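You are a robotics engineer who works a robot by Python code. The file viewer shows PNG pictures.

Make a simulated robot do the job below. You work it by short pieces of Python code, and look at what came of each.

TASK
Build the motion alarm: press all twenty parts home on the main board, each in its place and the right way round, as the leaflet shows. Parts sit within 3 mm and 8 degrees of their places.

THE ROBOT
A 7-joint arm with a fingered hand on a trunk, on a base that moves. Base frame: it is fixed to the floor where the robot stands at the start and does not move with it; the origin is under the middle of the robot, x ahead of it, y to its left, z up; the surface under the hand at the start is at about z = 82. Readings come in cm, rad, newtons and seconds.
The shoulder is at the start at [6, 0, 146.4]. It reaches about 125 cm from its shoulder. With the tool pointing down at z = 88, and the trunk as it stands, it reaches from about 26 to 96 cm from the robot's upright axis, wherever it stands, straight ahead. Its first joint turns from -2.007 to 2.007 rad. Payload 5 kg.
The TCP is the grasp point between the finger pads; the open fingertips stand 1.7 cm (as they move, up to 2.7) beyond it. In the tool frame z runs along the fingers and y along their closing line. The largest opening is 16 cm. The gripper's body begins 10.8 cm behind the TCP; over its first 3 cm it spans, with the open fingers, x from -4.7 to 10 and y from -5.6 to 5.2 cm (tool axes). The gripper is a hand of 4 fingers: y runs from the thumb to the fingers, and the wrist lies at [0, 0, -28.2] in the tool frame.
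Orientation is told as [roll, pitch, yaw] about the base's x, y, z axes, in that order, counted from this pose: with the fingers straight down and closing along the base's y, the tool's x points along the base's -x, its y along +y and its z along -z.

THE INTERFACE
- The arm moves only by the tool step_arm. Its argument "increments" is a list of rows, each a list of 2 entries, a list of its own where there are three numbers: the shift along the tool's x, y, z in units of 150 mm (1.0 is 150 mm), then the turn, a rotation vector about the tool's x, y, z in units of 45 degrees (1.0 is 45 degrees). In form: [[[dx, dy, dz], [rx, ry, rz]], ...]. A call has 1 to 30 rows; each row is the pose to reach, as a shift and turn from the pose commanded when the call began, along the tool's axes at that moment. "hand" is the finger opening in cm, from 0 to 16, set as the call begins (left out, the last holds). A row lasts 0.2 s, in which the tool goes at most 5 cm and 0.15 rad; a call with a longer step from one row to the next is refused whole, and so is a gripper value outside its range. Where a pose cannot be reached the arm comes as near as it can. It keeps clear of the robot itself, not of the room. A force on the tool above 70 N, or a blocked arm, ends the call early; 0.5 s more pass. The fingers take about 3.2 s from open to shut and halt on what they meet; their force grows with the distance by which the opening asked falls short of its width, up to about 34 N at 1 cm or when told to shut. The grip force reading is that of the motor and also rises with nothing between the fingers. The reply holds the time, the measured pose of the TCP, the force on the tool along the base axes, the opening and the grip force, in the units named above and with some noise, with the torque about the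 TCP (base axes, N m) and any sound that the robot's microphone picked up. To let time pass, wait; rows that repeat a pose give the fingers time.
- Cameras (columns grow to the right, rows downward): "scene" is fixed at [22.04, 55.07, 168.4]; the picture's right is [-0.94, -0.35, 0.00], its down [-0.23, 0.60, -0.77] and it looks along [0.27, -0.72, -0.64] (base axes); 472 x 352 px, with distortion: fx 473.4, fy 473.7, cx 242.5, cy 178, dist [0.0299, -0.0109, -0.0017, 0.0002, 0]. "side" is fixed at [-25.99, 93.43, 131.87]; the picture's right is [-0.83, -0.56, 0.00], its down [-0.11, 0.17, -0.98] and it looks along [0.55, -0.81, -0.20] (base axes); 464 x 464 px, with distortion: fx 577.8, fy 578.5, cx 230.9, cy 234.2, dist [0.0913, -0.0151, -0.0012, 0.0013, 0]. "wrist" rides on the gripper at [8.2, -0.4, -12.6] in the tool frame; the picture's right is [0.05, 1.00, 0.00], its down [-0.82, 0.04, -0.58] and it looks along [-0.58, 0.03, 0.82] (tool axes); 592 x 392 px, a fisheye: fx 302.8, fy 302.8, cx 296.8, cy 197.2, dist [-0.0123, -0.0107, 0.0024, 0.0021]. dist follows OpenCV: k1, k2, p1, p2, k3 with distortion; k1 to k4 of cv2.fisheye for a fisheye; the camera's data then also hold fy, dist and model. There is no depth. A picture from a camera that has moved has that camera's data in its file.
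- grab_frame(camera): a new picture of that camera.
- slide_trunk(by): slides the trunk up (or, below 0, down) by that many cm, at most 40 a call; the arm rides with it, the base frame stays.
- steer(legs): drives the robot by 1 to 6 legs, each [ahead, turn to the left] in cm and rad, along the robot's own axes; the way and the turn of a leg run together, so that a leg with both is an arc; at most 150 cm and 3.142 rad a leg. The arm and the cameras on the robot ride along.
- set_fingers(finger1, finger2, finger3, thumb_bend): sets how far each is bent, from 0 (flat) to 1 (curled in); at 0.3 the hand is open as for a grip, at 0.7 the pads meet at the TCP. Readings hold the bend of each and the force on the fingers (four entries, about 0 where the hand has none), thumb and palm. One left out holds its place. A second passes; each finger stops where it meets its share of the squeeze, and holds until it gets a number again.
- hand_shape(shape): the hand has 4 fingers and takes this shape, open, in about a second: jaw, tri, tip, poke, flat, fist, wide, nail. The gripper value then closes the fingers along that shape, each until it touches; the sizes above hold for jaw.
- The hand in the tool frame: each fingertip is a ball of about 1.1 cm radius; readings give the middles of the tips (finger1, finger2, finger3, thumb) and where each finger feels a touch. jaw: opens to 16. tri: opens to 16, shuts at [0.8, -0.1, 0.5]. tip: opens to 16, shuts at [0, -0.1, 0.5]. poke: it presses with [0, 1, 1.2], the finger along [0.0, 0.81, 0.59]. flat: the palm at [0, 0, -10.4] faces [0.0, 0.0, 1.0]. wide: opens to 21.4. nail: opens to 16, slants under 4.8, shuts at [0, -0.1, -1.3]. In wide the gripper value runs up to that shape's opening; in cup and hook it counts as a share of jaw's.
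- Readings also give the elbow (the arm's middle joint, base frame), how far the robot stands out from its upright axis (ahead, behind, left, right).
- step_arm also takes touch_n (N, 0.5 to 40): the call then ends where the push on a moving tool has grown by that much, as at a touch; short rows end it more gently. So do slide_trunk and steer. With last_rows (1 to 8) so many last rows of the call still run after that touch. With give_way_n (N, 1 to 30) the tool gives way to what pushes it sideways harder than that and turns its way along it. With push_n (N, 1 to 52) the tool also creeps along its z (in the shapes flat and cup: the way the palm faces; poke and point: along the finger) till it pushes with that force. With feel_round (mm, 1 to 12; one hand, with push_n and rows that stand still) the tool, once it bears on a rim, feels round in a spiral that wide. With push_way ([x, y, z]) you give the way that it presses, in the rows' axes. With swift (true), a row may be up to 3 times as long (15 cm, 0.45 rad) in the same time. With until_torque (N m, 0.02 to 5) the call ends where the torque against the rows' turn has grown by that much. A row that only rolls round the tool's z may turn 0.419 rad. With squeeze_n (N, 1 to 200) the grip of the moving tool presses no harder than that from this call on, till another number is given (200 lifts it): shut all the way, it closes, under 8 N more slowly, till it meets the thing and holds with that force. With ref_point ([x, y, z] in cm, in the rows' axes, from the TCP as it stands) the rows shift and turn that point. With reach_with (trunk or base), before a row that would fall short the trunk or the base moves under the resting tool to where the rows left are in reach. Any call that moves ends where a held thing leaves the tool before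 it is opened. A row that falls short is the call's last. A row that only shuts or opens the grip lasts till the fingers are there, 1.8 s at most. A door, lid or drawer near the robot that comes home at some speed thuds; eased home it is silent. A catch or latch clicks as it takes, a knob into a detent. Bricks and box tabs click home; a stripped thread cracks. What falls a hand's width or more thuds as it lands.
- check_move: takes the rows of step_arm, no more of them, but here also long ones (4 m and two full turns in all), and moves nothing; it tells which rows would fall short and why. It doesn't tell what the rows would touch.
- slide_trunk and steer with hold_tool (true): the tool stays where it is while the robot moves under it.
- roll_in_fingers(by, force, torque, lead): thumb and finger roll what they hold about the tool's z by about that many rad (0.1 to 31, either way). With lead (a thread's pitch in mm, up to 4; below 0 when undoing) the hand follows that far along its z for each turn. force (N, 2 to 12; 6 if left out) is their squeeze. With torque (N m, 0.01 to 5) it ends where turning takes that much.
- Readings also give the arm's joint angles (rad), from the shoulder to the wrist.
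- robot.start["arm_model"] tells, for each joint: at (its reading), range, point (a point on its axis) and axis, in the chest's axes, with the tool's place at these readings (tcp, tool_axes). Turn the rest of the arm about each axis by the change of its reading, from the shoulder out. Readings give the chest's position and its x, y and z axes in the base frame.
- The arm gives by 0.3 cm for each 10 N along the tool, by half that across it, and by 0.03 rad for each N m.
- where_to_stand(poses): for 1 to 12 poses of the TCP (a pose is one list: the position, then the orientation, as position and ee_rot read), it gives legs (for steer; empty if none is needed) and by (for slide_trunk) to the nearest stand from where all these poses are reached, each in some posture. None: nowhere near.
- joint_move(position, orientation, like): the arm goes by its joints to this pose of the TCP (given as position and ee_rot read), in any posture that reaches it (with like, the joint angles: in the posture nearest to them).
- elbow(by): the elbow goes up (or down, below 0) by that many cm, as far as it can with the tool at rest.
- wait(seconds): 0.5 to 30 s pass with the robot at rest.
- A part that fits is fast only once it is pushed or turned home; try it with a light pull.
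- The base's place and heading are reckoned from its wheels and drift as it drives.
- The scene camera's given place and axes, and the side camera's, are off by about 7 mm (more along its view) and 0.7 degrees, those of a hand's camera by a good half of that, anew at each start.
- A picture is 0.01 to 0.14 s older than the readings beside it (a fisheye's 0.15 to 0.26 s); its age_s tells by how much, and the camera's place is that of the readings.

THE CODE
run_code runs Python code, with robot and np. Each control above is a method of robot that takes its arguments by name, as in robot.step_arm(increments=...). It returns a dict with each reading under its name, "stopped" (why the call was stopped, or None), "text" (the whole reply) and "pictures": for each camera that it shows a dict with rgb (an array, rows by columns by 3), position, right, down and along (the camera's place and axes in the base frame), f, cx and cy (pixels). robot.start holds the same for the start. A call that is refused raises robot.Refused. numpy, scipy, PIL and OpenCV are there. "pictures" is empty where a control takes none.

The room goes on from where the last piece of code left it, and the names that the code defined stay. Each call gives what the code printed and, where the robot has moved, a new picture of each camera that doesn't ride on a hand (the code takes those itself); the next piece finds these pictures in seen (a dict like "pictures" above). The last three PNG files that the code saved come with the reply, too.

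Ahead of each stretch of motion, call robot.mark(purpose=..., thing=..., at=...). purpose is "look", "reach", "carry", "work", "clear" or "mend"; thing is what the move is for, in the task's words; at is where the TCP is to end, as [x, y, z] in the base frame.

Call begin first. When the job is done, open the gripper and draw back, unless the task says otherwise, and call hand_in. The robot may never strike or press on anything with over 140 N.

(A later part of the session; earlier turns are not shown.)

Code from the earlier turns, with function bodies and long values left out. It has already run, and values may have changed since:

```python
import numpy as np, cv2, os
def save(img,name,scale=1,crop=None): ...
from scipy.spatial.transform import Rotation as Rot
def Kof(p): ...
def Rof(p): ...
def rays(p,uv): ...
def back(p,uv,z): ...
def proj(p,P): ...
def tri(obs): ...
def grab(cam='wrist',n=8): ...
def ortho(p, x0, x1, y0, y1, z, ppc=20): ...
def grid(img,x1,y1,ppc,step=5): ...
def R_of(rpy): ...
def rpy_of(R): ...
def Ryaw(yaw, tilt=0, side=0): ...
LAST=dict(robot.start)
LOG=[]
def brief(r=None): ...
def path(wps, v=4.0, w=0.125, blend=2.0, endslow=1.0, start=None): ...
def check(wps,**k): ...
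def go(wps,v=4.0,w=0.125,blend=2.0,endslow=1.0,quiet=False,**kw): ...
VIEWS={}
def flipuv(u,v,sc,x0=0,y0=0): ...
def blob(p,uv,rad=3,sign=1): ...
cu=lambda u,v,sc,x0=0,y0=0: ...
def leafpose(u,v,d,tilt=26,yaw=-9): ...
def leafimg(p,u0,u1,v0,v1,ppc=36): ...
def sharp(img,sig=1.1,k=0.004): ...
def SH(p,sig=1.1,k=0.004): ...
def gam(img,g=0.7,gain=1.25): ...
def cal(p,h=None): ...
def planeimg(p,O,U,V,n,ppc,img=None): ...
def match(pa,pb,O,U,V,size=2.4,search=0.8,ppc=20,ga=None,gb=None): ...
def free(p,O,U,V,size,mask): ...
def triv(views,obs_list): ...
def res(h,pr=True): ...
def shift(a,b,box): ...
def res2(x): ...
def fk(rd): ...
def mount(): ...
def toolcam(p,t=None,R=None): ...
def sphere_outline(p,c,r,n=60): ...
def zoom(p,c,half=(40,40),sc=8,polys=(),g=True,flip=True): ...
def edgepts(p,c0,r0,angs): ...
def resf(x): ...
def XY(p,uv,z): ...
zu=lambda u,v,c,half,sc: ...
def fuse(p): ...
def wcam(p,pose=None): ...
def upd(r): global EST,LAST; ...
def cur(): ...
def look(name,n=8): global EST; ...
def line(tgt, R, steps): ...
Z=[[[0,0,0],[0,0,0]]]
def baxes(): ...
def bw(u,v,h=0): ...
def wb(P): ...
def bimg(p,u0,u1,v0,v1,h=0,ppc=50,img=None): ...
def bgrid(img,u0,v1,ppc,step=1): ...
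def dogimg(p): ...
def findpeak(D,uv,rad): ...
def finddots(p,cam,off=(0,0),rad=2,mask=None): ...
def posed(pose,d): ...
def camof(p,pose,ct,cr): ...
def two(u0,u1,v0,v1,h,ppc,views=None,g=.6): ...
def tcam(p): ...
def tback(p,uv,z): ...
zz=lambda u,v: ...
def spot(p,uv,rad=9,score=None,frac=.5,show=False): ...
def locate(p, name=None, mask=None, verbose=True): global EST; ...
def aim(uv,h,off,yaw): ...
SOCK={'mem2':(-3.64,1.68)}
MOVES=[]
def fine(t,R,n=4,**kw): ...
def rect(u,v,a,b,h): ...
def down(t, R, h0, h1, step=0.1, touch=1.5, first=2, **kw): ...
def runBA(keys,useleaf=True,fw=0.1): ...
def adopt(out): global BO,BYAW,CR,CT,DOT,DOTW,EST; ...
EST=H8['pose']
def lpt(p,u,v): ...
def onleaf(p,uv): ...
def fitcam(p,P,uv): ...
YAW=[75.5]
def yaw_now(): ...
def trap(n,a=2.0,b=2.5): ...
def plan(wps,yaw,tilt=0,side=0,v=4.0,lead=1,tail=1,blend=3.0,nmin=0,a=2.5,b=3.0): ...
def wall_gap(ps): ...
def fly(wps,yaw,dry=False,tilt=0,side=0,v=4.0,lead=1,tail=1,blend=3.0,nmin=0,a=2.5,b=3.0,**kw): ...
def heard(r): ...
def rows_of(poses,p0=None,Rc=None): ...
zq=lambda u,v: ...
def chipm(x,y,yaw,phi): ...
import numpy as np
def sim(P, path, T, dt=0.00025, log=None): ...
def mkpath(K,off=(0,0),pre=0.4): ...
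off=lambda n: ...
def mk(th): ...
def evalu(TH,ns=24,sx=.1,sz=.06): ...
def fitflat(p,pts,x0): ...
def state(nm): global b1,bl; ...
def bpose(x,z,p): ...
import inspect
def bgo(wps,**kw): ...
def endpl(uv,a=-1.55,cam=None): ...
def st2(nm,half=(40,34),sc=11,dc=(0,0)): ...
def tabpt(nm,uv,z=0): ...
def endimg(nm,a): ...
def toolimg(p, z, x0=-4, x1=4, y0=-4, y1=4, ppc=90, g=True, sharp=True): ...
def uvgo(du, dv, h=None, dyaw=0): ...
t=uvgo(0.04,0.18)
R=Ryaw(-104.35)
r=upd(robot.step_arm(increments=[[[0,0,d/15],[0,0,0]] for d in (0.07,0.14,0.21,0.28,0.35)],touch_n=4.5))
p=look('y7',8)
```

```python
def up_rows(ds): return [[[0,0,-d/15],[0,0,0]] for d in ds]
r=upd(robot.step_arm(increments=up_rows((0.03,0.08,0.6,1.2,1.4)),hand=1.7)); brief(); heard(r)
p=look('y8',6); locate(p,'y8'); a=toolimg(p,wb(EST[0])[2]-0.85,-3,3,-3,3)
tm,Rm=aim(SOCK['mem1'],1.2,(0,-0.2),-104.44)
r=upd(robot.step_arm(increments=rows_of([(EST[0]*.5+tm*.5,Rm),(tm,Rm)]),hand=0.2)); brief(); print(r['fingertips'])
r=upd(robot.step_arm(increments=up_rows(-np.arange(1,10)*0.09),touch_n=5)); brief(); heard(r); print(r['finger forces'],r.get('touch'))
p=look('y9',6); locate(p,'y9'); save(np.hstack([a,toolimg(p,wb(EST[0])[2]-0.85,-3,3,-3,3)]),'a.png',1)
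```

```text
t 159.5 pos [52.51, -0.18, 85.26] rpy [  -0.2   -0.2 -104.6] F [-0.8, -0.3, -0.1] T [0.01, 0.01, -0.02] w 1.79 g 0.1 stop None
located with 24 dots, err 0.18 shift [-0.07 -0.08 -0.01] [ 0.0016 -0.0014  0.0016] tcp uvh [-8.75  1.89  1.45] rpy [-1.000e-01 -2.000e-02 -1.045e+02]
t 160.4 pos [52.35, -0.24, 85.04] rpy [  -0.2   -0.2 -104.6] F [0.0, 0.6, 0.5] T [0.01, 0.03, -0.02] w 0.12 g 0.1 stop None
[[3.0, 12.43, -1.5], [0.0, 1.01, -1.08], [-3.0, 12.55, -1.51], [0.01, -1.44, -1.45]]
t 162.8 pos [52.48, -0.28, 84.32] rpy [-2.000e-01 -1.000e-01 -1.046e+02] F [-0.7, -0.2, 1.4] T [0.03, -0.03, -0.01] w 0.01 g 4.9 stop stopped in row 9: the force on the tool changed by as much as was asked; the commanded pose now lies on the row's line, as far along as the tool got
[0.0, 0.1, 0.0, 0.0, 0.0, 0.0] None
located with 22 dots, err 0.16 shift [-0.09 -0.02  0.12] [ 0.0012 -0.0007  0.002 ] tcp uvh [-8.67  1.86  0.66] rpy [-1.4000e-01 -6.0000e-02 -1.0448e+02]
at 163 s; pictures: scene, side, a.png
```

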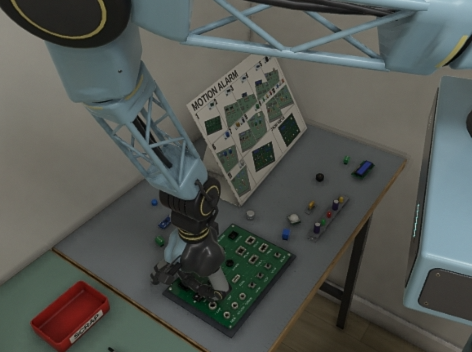

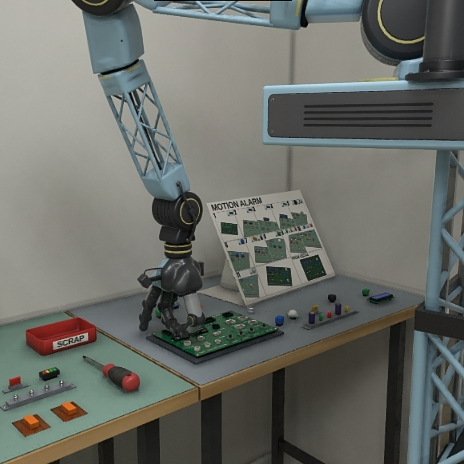

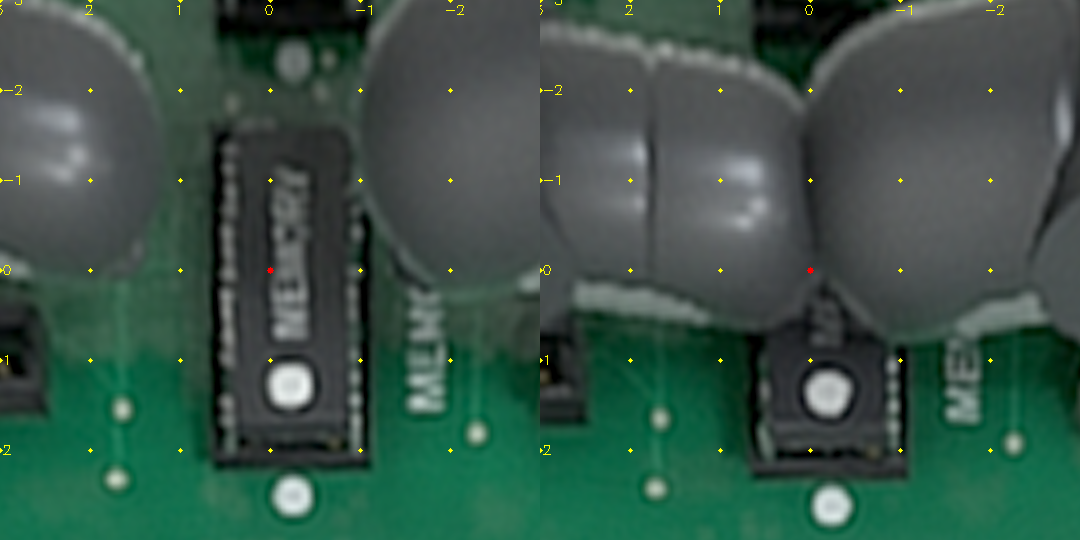

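```python
for L in LOG:
    for l in L['text'].split('\n'):
        if 'heard' in l or 'snap' in l: print(L['clock'],l)
for k,p in VIEWS.items():
    w=wb(p['pose'][0])
    if abs(w[0])<13 and abs(w[1])<9 and w[2]<6: print(k,p['read']['clock'],w.round(2),p['read']['gripper_width'],'pose0' in p)
print(LAST['text'])
```

```text
52.3 heard: snap
board1 3.7 [0.94 2.74 5.94] 16.01 False
Traceback (most recent call last):
  File "code97", line 5, in <module>
    w=wb(p['pose'][0])
         ~^^^^^^^^
KeyError: 'pose'
at 163 s; pictures: none, as the robot has not moved
```

```python
for k,p in VIEWS.items():
    if 'pose' not in p: continue
    w=wb(p['pose'][0])
    if abs(w[0])<13 and abs(w[1])<9 and w[2]<6: print(k,p['read']['clock'],w.round(2),p['read']['gripper_width'],'pose0' in p)
print(LAST['text'])
for L in LOG:
    if 40<L['clock']<60: print(L['clock'],L['position'],L['ft_force'],L['stopped'] and L['stopped'][:18],L.get('touch'))
```

```text
board1 3.7 [0.94 2.74 5.94] 16.01 False
c1_over 39.8 [-3.31  2.03  3.77] 0.62 False
c1_over2 42.2 [-4.05  1.22  1.29] 11.69 True
c1_over3 43.4 [-3.93  1.28  0.5 ] 11.83 True
c1_in 44.9 [-3.76  1.28  0.26] 11.83 True
c1_in2 46.6 [-3.69  1.39  0.  ] 12.0 True
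c1_rel 49.0 [-3.63  1.3   1.43] 2.01 True
c1_prepress 50.1 [-3.7   1.65  1.12] 0.68 True
c1_touch 52.3 [-3.67  1.5   0.42] 0.52 True
y4 152.4 [-8.66  2.09  1.29] 0.74 True
y5 153.4 [-8.8   1.59  0.58] 0.74 True
y6 155.9 [-8.68  1.85  0.09] 0.73 True
y7 157.2 [-8.67  1.84  0.04] 0.74 True
y8 159.5 [-8.75  1.89  1.45] 1.79 True
y9 162.8 [-8.67  1.86  0.66] 0.01 True
clock: 162.8
position: [52.48, -0.28, 84.32]
ee_rot: [-0.004, -0.001, -1.826]
ft_force: [-0.7, -0.2, 1.4]
ft_torque: [0.03, -0.03, -0.01]
gripper_width: 0.01
grasp_force: 4.9
shape: nail
bend: [0.22, 0.76, 0.23, 0.86]
finger forces: [0.0, 0.1, 0.0, 0.0, 0.0, 0.0]
fingertips: [[2.98, 10.02, 0.2], [-0.03, 0.78, -1.2], [-3.05, 10.01, 0.23], [0.02, -1.14, -1.33]]
joint angles: [-0.405, 1.316, -0.403, 2.044, 2.009, 0.433, -1.497]
elbow: [52.19, 17.91, 155.1]
joints allow a turn about the tool's z of: [5.585, -1.92]
trunk travel left (down, up): [-82.0, 17.0]
robot x, y, heading: [0.03, -0.16, 0.001]
stands out: [64.5, 31.0, 35.0, 35.0]
chest position: [0.07, -0.04, 146.47]
chest axes: [[1.0, 0.0, -0.0001], [0.0, 1.0, -0.0001], [0.0001, 0.0001, 1.0]]
stopped in row 9: the force on the tool changed by as much as was asked; the commanded pose now lies on the row's line, as far along as the tool got
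41.3 [50.67, -4.66, 85.05] [-0.8, -0.9, -0.3] None [None, [0.02, 0.41, -0.47], None, [-0.06, -1.0, -0.58]]
42.2 [50.69, -4.66, 85.05] [-0.2, -0.3, -1.0] None [None, [0.06, 0.3, -0.45], None, [0.03, -0.96, -0.49]]
43.4 [50.6, -4.84, 84.11] [-0.1, 0.3, 0.4] None [None, [0.04, 0.38, -0.51], None, [0.04, -1.04, -0.49]]
44.9 [50.62, -5.03, 84.0] [0.2, 0.3, -0.4] stopped in row 5:  [None, [0.04, 0.43, -0.42], None, [0.16, -1.08, -0.35]]
46.6 [50.71, -5.22, 83.84] [-0.7, -0.7, 1.2] stopped in row 6:  [None, [-0.06, 0.44, -0.57], None, [-0.01, -1.02, -0.45]]
49.0 [50.6, -5.16, 85.33] [0.0, 0.0, -0.3] None None
50.1 [50.95, -5.24, 84.88] [-0.3, 1.4, -0.4] None None
52.3 [50.73, -5.1, 84.3] [0.7, 0.4, 2.2] stopped in row 9:  [None, None, None, [-0.33, -0.56, -0.16]]
58.8 [75.47, -4.52, 87.96] [-0.1, -0.2, -0.5] None None
at 163 s; pictures: none, as the robot has not moved
```

```python
def bview(nm,uv,h,half=(2.8,1.4),ppc=100,sharp=True,polys=()):
    p=VIEWS[nm]; q=wcam(p); q['rgb']=gam((SH(p,1,.02) if sharp else p)['rgb'],.6,1.25)
    im=np.ascontiguousarray(bimg(q,uv[0]-half[0],uv[0]+half[0],uv[1]-half[1],uv[1]+half[1],h,ppc).clip(0,255).astype(np.uint8))
    for u in np.arange(-int(half[0]),int(half[0])+1):
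        for v in np.arange(-int(half[1]),int(half[1])+1): cv2.circle(im,(int((u+half[0])*ppc),int((half[1]-v)*ppc)),2,(255,255,0) if u or v else (255,0,0),-1)
    for pl in polys:
        pl=np.array(pl); cv2.polylines(im,[(np.c_[pl[:,0]+half[0],half[1]-pl[:,1]]*ppc*16).round().astype(np.int32)],False,(255,80,80),1,cv2.LINE_AA,4)
    cv2.putText(im,nm,(5,18),0,.6,(255,255,255),1); return im
save(np.vstack([np.hstack([bview(a,SOCK['mem2'],.85),bview(b,SOCK['mem1'],.85)]) for a,b in(('c1_rel','y8'),('c1_prepress','y7'),('c1_touch','y9'))]),'a.png',1.1)
```

```text
at 163 s; pictures: a.png
```

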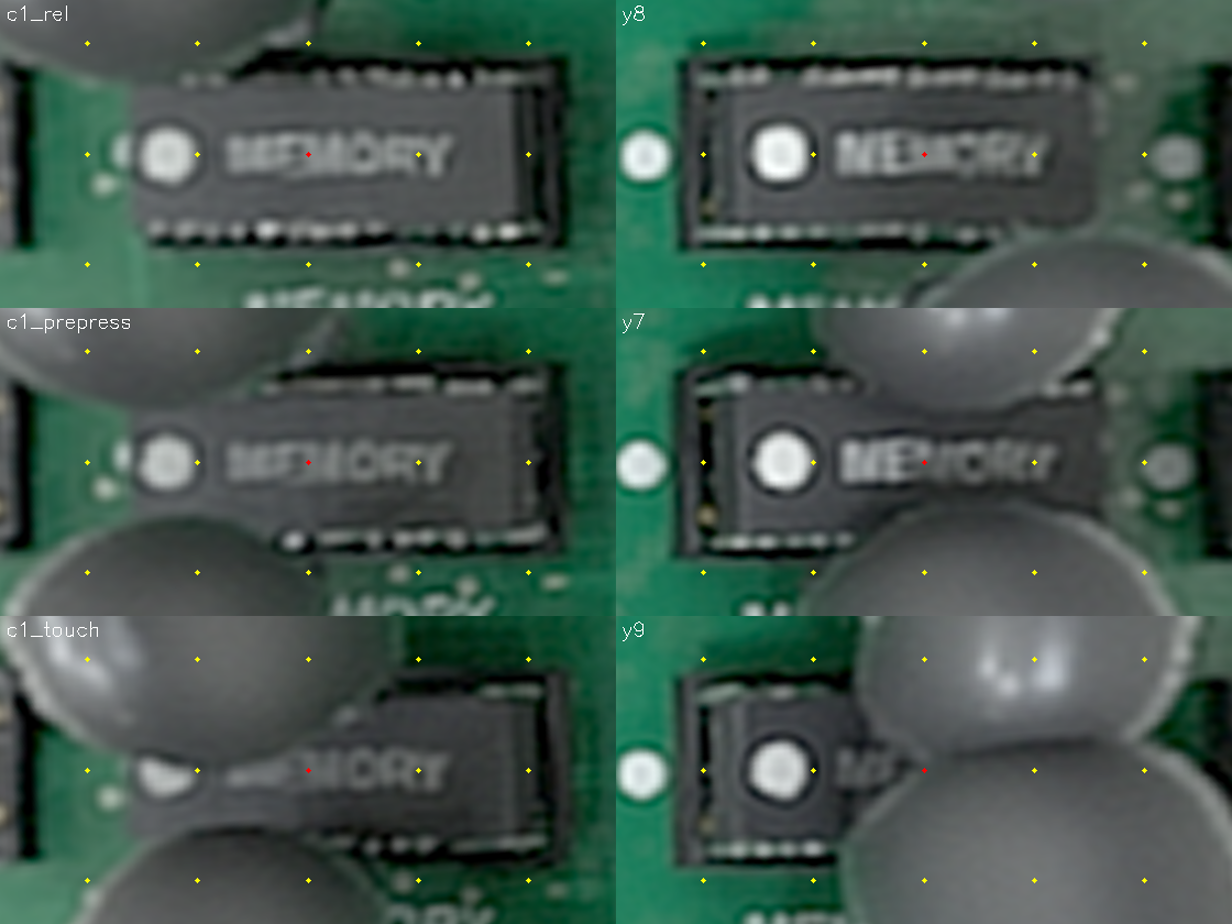

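```python
robot.mark(purpose='mend',thing='second memory chip (one end on the rim)',at=[float(x) for x in uvgo(0.3,0,0.45)])
r=upd(robot.step_arm(increments=[[[-d/15,0,0],[0,0,0]] for d in (0.06,0.14,0.22,0.3,0.3,0.3)],push_n=3)); brief(); heard(r); print(r['finger forces'],r.get('touch'))
p=look('y10',6); locate(p,'y10'); save(np.hstack([bview('y9',SOCK['mem1'],.85),bview('y10',SOCK['mem1'],.85)]),'a.png',1.1)
```

```text
t 164.1 pos [52.37, -0.53, 84.4] rpy [-2.000e-01 -1.000e-01 -1.046e+02] F [0.8, 0.2, 1.9] T [0.02, 0.0, -0.01] w 0.01 g 4.9 stop None
[0.0, 0.0, 0.0, 0.1, 0.0, 0.0] None
located with 23 dots, err 0.16 shift [-0.17  0.   -0.05] [-0.0007  0.0003  0.0017] tcp uvh [-8.42  1.81  0.6 ] rpy [-1.0000e-01 -1.0000e-01 -1.0451e+02]
at 164 s; pictures: scene, side, a.png
```

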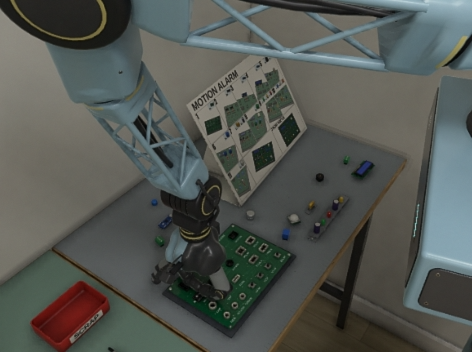

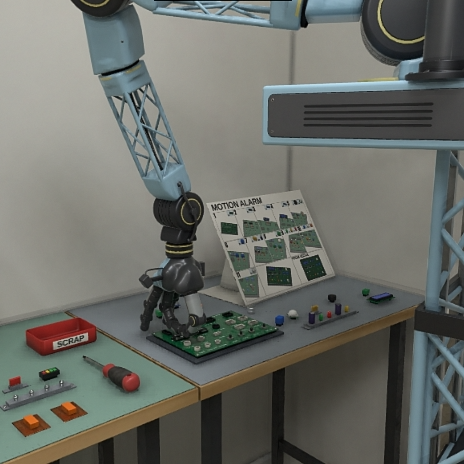

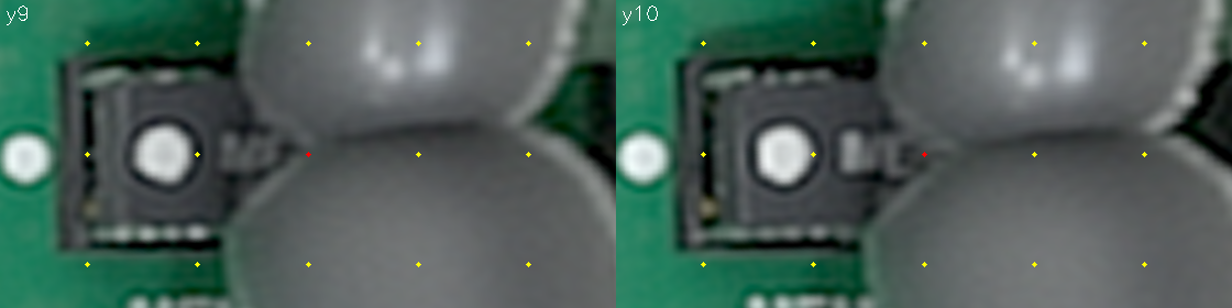

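```python
rows=[[[0.15/15,0.04/15,-0.1/15],[0,0,0]],[[0.35/15,0.08/15,-0.1/15],[0,0,0]],[[0.4/15,0.08/15,0.1/15],[0,0,0]]]
r=upd(robot.step_arm(increments=rows,hand=0.8)); brief(); print(r['fingertips'],r['finger forces'],r.get('touch'))
r=upd(robot.step_arm(increments=up_rows(-np.arange(1,8)*0.08),touch_n=2)); brief(); heard(r); print(r['finger forces'],r.get('touch'))
p=look('y11',6); locate(p,'y11'); save(np.hstack([bview('y10',SOCK['mem1'],.85),bview('y11',SOCK['mem1'],.85)]),'a.png',1.1)
```

```text
t 165.2 pos [52.53, -0.05, 84.21] rpy [  -0.2   -0.2 -104.6] F [0.6, -1.1, -0.6] T [0.03, 0.03, 0.0] w 0.74 g 0.1 stop None
[[2.99, 12.37, -1.46], [0.02, 1.37, -1.19], [-2.96, 12.41, -1.53], [-0.08, -1.63, -1.43]] [0.0, 0.1, 0.0, 0.1, 0.0, 0.0] None
t 166.2 pos [52.51, -0.1, 84.21] rpy [  -0.2   -0.2 -104.6] F [-0.1, -0.4, 0.3] T [-0.01, 0.01, 0.01] w 0.78 g 0.1 stop stopped in row 3: the force on the tool changed by as much as was asked; the commanded pose now lies on the row's line, as far along as the tool got
>>> heard: snap
[0.0, 0.0, 0.0, 0.1, 1.1, 0.0] [None, None, None, [0.21, -0.75, -0.27]]
located with 26 dots, err 0.18 shift [-0.06 -0.05 -0.01] [ 0.0004 -0.0005  0.0021] tcp uvh [-8.82  1.89  0.48] rpy [  -0.16   -0.12 -104.46]
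at 166 s; pictures: scene, side, a.png
```

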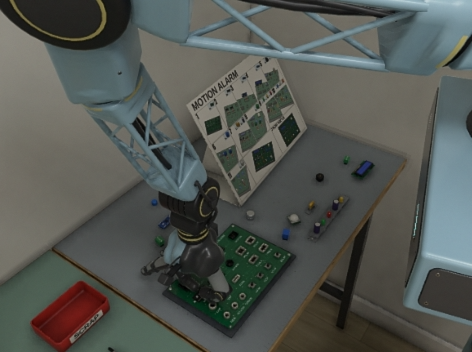

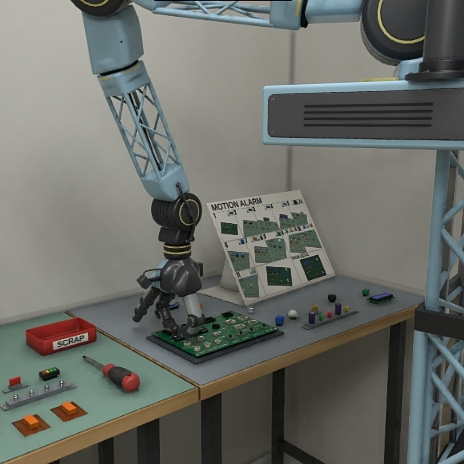

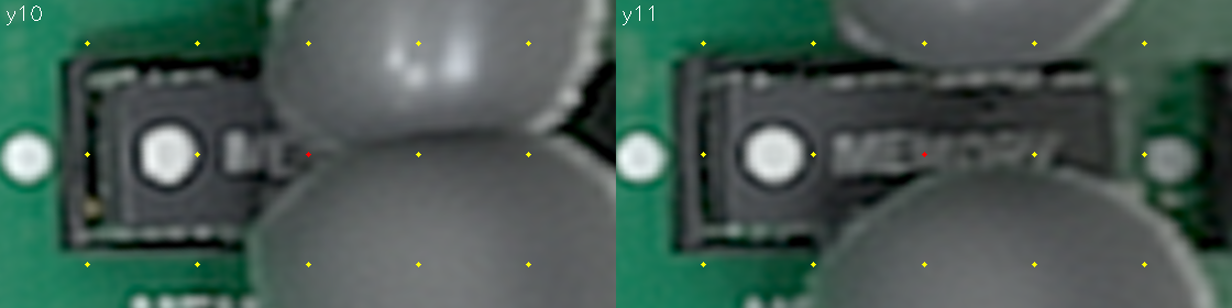

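```python
for k in ('w0','x3','x4'):
    try: locate(VIEWS[k],k)
    except Exception as e: print(k,e)
EST=VIEWS['y11']['pose']
for k,p in VIEWS.items():
    if 'pose' in p:
        c=wb(wcam(p)['position']); print(k,c.round(1),end='; ')
S_=SOCK['ctrl']
save(np.vstack([np.hstack([bview(a,S_,h,(3,1.6),100) for h in (0,.5)]) for a in('board1','x3','c1_over','y11')]),'a.png',1)
```

```text
located with 30 dots, err 0.13 shift [-0.26  0.14  0.07] [ 0.0002  0.0011 -0.0003] tcp uvh [-4.55 11.03  1.71] rpy [  -8.65   -5.31 -101.12]
located with 28 dots, err 0.14 shift [-0.17  0.2   0.1 ] [ 0.0022 -0.0007  0.0007] tcp uvh [-1.19 11.56  0.8 ] rpy [  -8.51   -7.43 -100.83]
located with 29 dots, err 0.13 shift [-0.26  0.02 -0.06] [ 0.0016 -0.0008  0.0009] tcp uvh [-5.35 11.06  2.78] rpy [  -8.32   -4.95 -101.28]
start [-36.7 -15.7  54.1]; board1 [ 1.8 -2.3 20.5]; leafA [36.   4.3 24.9]; leafB [50.7  3.4 19. ]; c1_jaw [49.5 -1.3 18.8]; c1_down [49.4 -1.7 12.8]; c1_grip [49.3 -1.8 13. ]; c1_again [49.5 -1.6 14.3]; c1_down2 [49.8 -2.  10.8]; c1_grip2 [49.8 -1.9 10.9]; c1_lift [49.7 -2.1 14.7]; c1_over [ 5.4  2.8 16.5]; c1_over2 [ 4.6  2.1 14. ]; c1_over3 [ 4.7  2.2 13.2]; c1_in [ 4.9  2.1 12.9]; c1_in2 [ 5.   2.2 12.7]; c1_rel [ 5.1  2.1 14.1]; c1_prepress [ 4.9  2.5 13.8]; c1_touch [ 5.   2.3 13.1]; c2_a [-17.3  30.6  16.9]; c2_b [-16.7  36.   11.6]; c2_down [-16.4  35.9  10.9]; c2_grip [-16.5  35.9  10.9]; c2_over [-16.4  24.9  16.5]; c2_fell [-16.6  25.1  16.4]; poke [-16.6  25.   16.4]; roll0 [-15.8  11.5  13.9]; roll1 [-15.7  11.6  12.8]; roll2 [-14.5  11.7  12.6]; roll3 [-15.3  11.6  12.8]; roll4 [-14.3  11.7  12.4]; roll5 [-15.9  11.9  13.5]; roll6 [-15.8  11.7  12.9]; roll7 [-13.5  11.9  12.6]; roll8 [-16.5  12.   11.2]; roll9 [-13.4  12.3  11.5]; roll10 [-13.4  12.2  11.9];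 roll11 [-14.5  11.5  11.8]; roll12 [-13.9  11.5  11.6]; roll13 [-15.4  15.3  15. ]; roll14 [-15.5  16.3  14.4]; roll15 [-14.8  16.3  14.3]; roll16 [-14.3  11.9  13.5]; w0 [-14.4  11.6  13.5]; w1 [-14.3  11.9  13.5]; w2 [-14.9  12.1  11.9]; w3 [-14.3  12.   11.6]; w4 [-13.5  12.1  11.3]; w5 [-13.7  12.2  12.6]; w5b [-13.7  12.2  12.6]; w6 [-13.4  12.2  12.4]; x1 [-13.8  12.   11.5]; x2 [-12.8  12.2  11.6]; x3 [-11.5  12.   12.2]; x4 [-15.1  11.6  14.7]; y0 [-6.5 32.1 16.2]; y1 [-6.7 31.7 11.6]; y2 [-7.1 31.7 10.9]; y3 [-7.  31.7 13.2]; y4 [-17.3   1.3  14. ]; y5 [-17.5   0.7  13.3]; y6 [-17.4   1.1  12.8]; y7 [-17.4   1.1  12.7]; y8 [-17.4   1.1  14.1]; y9 [-17.4   1.1  13.3]; y10 [-17.1   1.   13.3]; y11 [-17.5   1.1  13.2];
at 166 s; pictures: a.png
```

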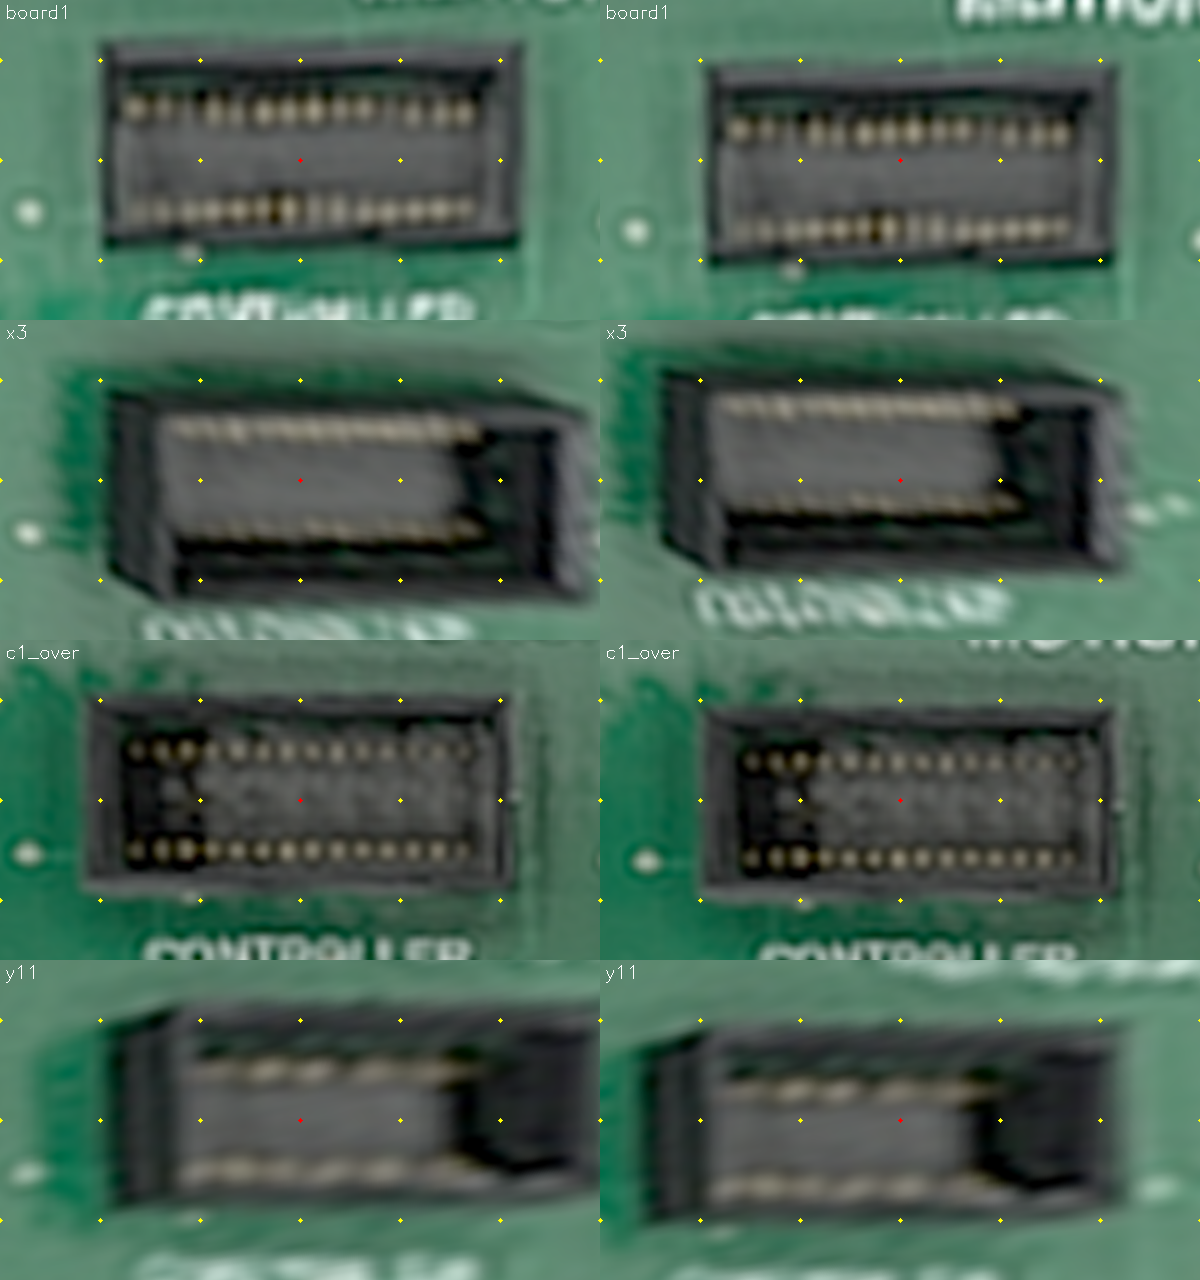

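```python
SOCK['ctrl']=(1.99,5.97)
def pview(nm,c,yaw,z,half=(3.2,1.8),ppc=90,polys=(),pose=None):
    # view rectified on the level plane z; image right = direction yaw, image up = yaw+90
    p=VIEWS[nm]; cam=wcam(p,pose) if pose is not None else wcam(p); a=np.array([np.cos(np.radians(yaw)),np.sin(np.radians(yaw)),0]); b=np.array([-a[1],a[0],0])
    xs=-half[0]+(np.arange(int(2*half[0]*ppc))+.5)/ppc; ys=half[1]-(np.arange(int(2*half[1]*ppc))+.5)/ppc; X,Y=np.meshgrid(xs,ys)
    P=np.r_[c[:2],z]+np.outer(X.ravel(),a)+np.outer(Y.ravel(),b); uv=proj(cam,P).reshape(X.shape+(2,)).astype(np.float32)
    if 'sh' not in p: p['sh']=gam(SH(p,1,.02)['rgb'].clip(0,255),.6,1.2).astype(np.float32)
    im=np.ascontiguousarray(cv2.remap(p['sh'],uv[...,0],uv[...,1],cv2.INTER_CUBIC).clip(0,255).astype(np.uint8))
    for u in np.arange(-int(half[0]),int(half[0])+1):
        for v in np.arange(-int(half[1]),int(half[1])+1): cv2.circle(im,(int((u+half[0])*ppc),int((half[1]-v)*ppc)),2,(255,255,0) if u or v else (255,0,0),-1)
    cols=[(255,80,80),(0,255,255),(255,0,255),(255,255,0)]
    for i,pl in enumerate(polys):   # polylines in part coordinates (a,b,height over table)
        pl=np.array(pl,float); W=np.r_[c[:2],81.88]+np.outer(pl[:,0],a)+np.outer(pl[:,1],b)+np.outer(pl[:,2],[0,0,1]); Q=back(cam,proj(cam,W),z)-np.r_[c[:2],z]
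        cv2.polylines(im,[(np.c_[Q@a+half[0],half[1]-Q@b]*ppc*16).round().astype(np.int32)],False,cols[i%4],1,cv2.LINE_AA,4)
    d=cam['position']-np.r_[c[:2],81.88]; cv2.putText(im,'%s cam %.1f %.1f %.1f'%(nm,d@a,d@b,d[2]),(5,16),0,.5,(255,255,255),1); return im
def box(a,b,h,a0=0,b0=0): return [(a0+x*a/2,b0+y*b/2,h) for x,y in((-1,-1),(1,-1),(1,1),(-1,1),(-1,-1))]
cpos=np.array([70.1,-18.2])
save(np.vstack([np.hstack([pview(n,cpos,-99,82.68) for n in row]) for row in(('y0','y1'),('y3','x4'),('w0','c2_a'))]),'a.png',1)
```

```text
at 166 s; pictures: a.png
```

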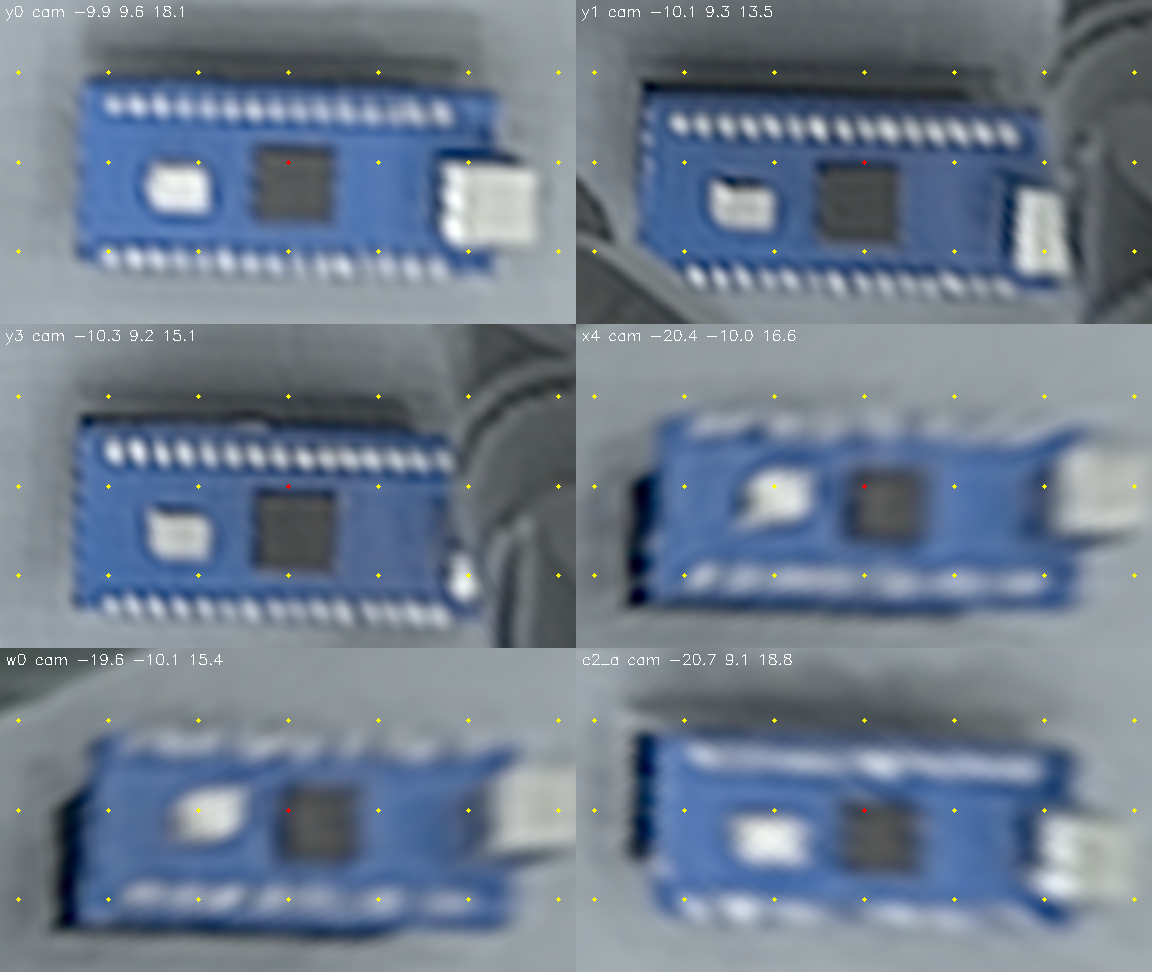

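```python
YAW[0]=yaw_now(); cpos=np.array([69.9,-18.15]); yk=-281.
R=Ryaw(yk); tpre=np.r_[cpos,85.0]-R@np.array([0,-0.22,0])
robot.mark(purpose='reach',thing='controller',at=[float(tpre[0]),float(tpre[1]),81.9])
p0=cur()[0]
wps=[p0+[0,0,3.2],np.array([62.,-10.,88.]),np.r_[tpre[:2],87.6],tpre]
ps=fly(wps,yk,dry=True,lead=2,tail=2,blend=2.0)
print([(x.round(1).tolist()) for x,_ in ps[:5]],[(x.round(1).tolist()) for x,_ in ps[-6:]])
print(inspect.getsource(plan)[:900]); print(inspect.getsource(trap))
```

```text
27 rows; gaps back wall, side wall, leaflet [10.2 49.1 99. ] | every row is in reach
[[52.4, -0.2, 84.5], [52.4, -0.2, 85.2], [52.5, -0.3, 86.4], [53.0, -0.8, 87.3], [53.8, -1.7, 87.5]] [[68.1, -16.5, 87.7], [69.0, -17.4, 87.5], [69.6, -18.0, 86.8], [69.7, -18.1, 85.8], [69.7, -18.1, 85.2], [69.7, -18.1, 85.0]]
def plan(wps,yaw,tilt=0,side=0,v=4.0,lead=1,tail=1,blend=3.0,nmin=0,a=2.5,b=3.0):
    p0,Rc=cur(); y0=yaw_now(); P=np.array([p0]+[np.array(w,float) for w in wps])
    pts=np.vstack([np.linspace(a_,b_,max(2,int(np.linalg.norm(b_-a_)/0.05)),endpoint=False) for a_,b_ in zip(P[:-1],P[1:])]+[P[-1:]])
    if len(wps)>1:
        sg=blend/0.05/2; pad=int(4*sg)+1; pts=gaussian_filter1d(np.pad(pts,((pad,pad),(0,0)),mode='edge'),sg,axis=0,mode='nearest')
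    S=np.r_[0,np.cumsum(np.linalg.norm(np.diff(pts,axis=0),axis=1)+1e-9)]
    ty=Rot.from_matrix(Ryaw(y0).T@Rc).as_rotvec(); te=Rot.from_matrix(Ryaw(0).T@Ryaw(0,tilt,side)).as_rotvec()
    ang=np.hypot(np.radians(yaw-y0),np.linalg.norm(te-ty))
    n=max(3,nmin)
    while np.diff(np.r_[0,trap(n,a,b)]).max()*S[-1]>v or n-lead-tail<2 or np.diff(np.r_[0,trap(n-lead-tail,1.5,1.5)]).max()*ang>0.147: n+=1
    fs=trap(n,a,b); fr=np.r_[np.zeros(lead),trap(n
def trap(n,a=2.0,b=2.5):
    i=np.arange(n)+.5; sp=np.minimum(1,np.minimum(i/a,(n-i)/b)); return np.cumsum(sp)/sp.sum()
at 166 s; pictures: scene, side
```

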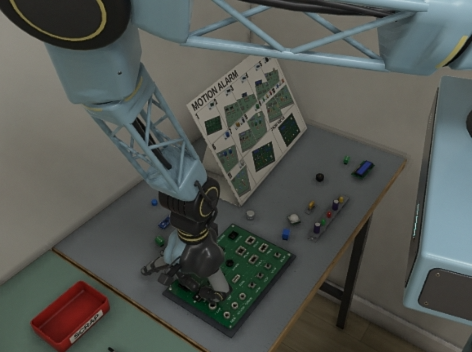

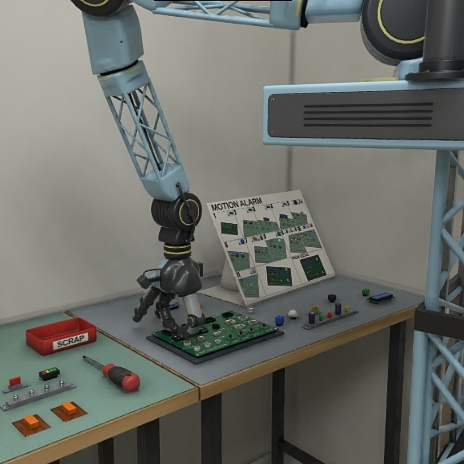

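```python
fly(wps,yk,lead=2,tail=2,blend=2.0,hand=3.0)
p=look('k0',8); print(LAST['joint angles'],LAST['fingertips'])
save(toolimg(p,EST[0][2]-82.68,-4,4,-4,4),'a.png',1)
def wfull(p,name='b.png',sc=2): save(np.ascontiguousarray(gam(SH(p,1,.02)['rgb'].clip(0,255),.7,1.15)[::-1,::-1]),name,sc)
wfull(p)
```

```text
27 rows; gaps back wall, side wall, leaflet [10.2 49.1 99. ] | every row is in reach
t 171.8 pos [69.85, -18.12, 84.84] rpy [ 0.   0.2 78.7] F [0.2, -0.6, -0.5] T [-0.01, 0.02, 0.01] w 2.89 g 0.1 stop None
[0.436, 1.307, 0.211, 1.566, 2.484, -0.342, 0.445] [[3.02, 12.45, -1.56], [0.05, 2.48, -1.24], [-2.96, 12.41, -1.53], [-0.09, -2.81, -1.43]]
at 172 s; pictures: scene, side, a.png, b.png
```

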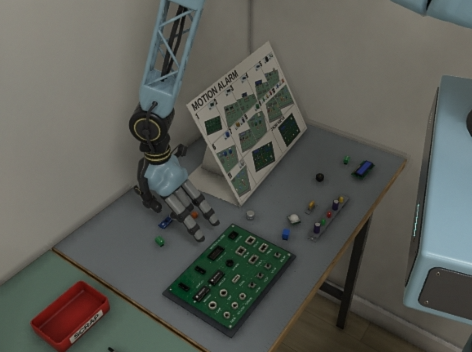

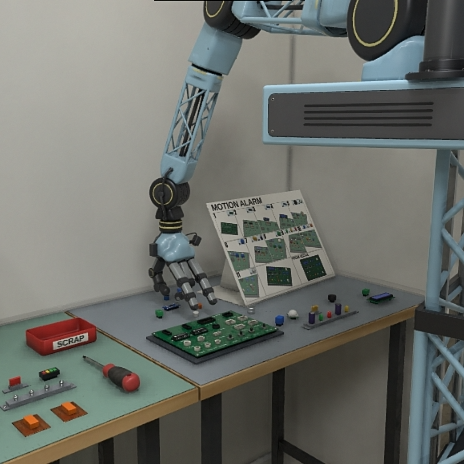

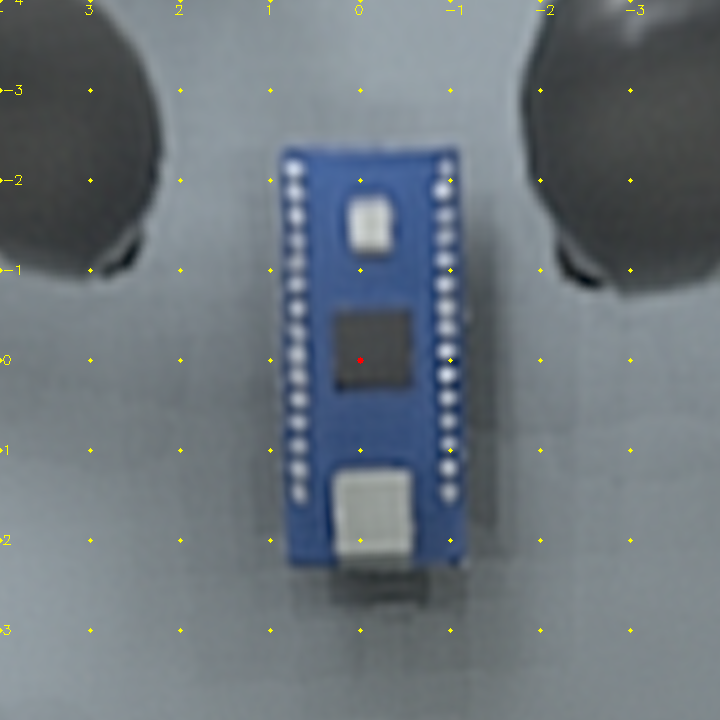

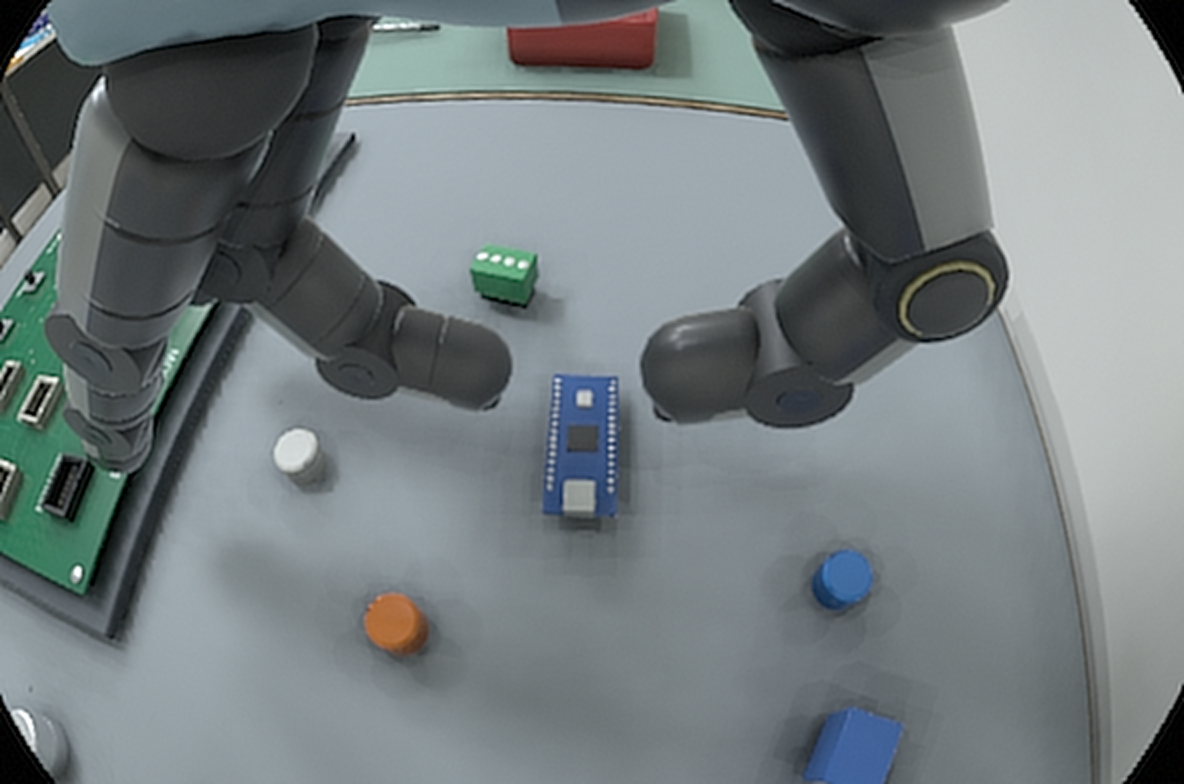

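```python
zt=EST[0][2]-81.88
print('white cap top',tback(p,[flipuv(297,450,2)],zt-1.4).round(2),'mat',tback(p,[flipuv(150,545,2),flipuv(185,470,2),flipuv(243,318,2)],zt).round(2),'terminal',tback(p,[flipuv(500,300,2)],zt).round(2))
t=EST[0]+EST[1]@np.array([-0.03,0.08,0]); yk=yaw_now()+0.6; R=Ryaw(yk)
fine(np.r_[t[:2],82.45],R,n=3)
p=look('k1',8); save(toolimg(p,EST[0][2]-82.68,-4,4,-4,4),'a.png',1)
```

```text
white cap top [[1.2  8.19 1.61]] mat [[ 4.61 13.93  3.01]
 [ 1.68 13.46  3.01]
 [-5.19 13.77  3.01]] terminal [[-6.16  3.18  3.01]]
t 172.9 pos [69.63, -18.09, 82.4] rpy [-0.2 -0.2 79.8] F [-0.1, -0.2, 0.3] T [-0.02, -0.05, 0.01] w 2.89 g 0.1 stop None
at 173 s; pictures: scene, side, a.png
```

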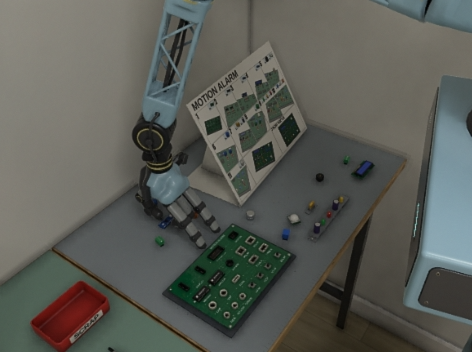

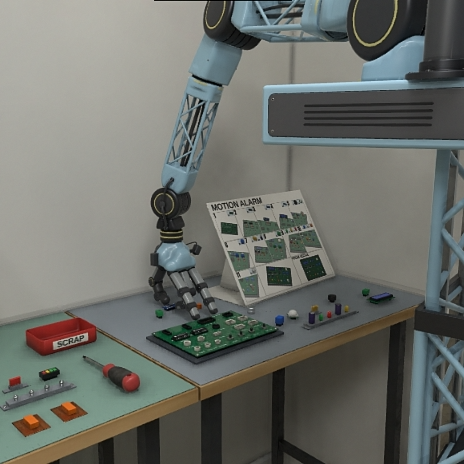

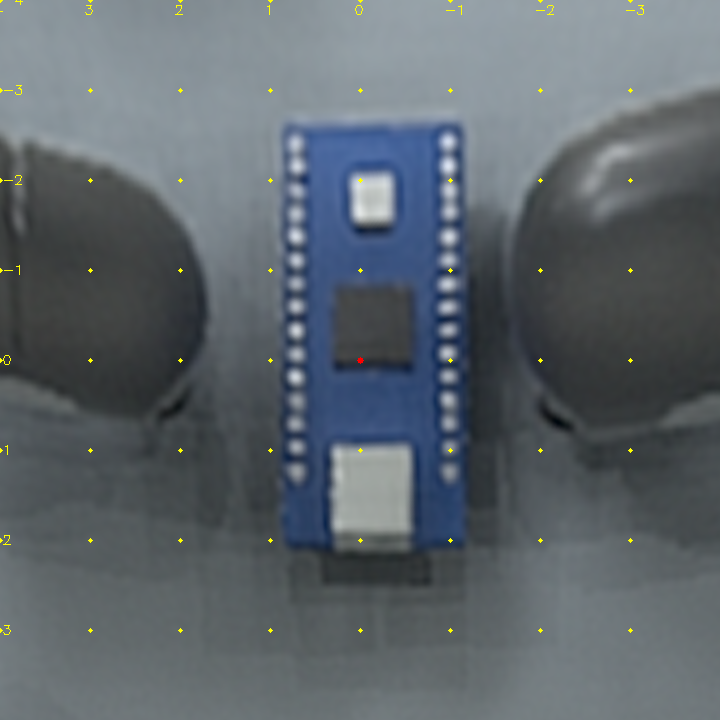

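```python
def nailpick(dx,dy,dyaw=0,squeeze=5,push=3,z0=82.1):
    t=cur()[0]+cur()[1]@np.array([dx,dy,0]); R=Ryaw(yaw_now()+dyaw)
    down(t,R,z0,81.4,step=0.1,touch=1.5,first=2)
    r=upd(robot.step_arm(increments=Z*3,hand=0,squeeze_n=squeeze,push_n=push)); brief(); print(r['fingertips'],r['finger forces'],r.get('touch'))
nailpick(-0.2,0.05)
p=look('k2',8); a=toolimg(p,EST[0][2]-82.68,-3.5,3.5,-3,3)
tm,Rm=aim(SOCK['ctrl'],0.1,(0,-0.2),-104.44)
if LAST['gripper_width']>0.8:
    robot.mark(purpose='carry',thing='controller',at=[float(x) for x in tm])
    r=upd(robot.step_arm(increments=up_rows((0.3,0.9,1.7,2.5)))); brief(); print(r['fingertips'],r['finger forces'],r.get('touch'))
    zz_=VIEWS['k2']['pose'][0][2]-82.68
    p=look('k3',8); a=np.hstack([a,toolimg(p,zz_,-3.5,3.5,-3,3)])
save(a,'a.png',1)
```

```text
t 175.0 pos [69.73, -17.96, 81.85] rpy [-0.1 -0.1 79.6] F [-0.1, -0.1, 2.1] T [0.02, -0.02, 0.01] w 2.93 g 0.0 stop stopped in row 8: the force on the tool changed by as much as was asked; the commanded pose now lies on the row's line, as far along as the tool got
[0.0, 0.9, 0.1, 0.1, 0.2, 0.1] [None, [0.13, 1.85, -0.08], None, None] ["joints allow a turn about the tool's z of: [2.793, -3.84]", 'trunk travel left (down, up): [-82.0, 17.0]', "stopped in row 8: the force on the tool changed by as much as was asked; the commanded pose now lies on the row's line, as far along as the tool got"]
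t 176.5 pos [69.7, -17.97, 81.85] rpy [ 0.5 -0.1 79.6] F [-0.9, 0.1, 5.2] T [0.05, 0.49, -0.02] w 1.63 g 4.7 stop None
[[3.01, 11.82, -0.83], [0.0, 1.69, -1.25], [-3.04, 11.87, -1.03], [-0.07, -2.25, -1.44]] [3.2, 3.2, 1.1, 0.0, 3.0, 0.1] [[2.93, 11.81, -0.14], [0.05, 0.88, -0.97], [-3.0, 11.8, -0.01], [-0.09, -1.2, -0.98]]
t 177.8 pos [69.78, -17.97, 83.39] rpy [-0.1 -0.1 79.5] F [0.8, 0.5, 0.0] T [0.01, 0.0, -0.01] w 0.52 g 5.5 stop stopped in row 4: the held thing left the tool; the commanded pose is now the measured one
[[3.02, 10.03, 0.25], [-0.01, 0.93, -1.43], [-2.93, 9.96, 0.21], [0.0, -1.52, -1.53]] [0.0, 0.0, 0.0, 0.1, 0.0, 0.0] None
at 178 s; pictures: scene, side, a.png
```

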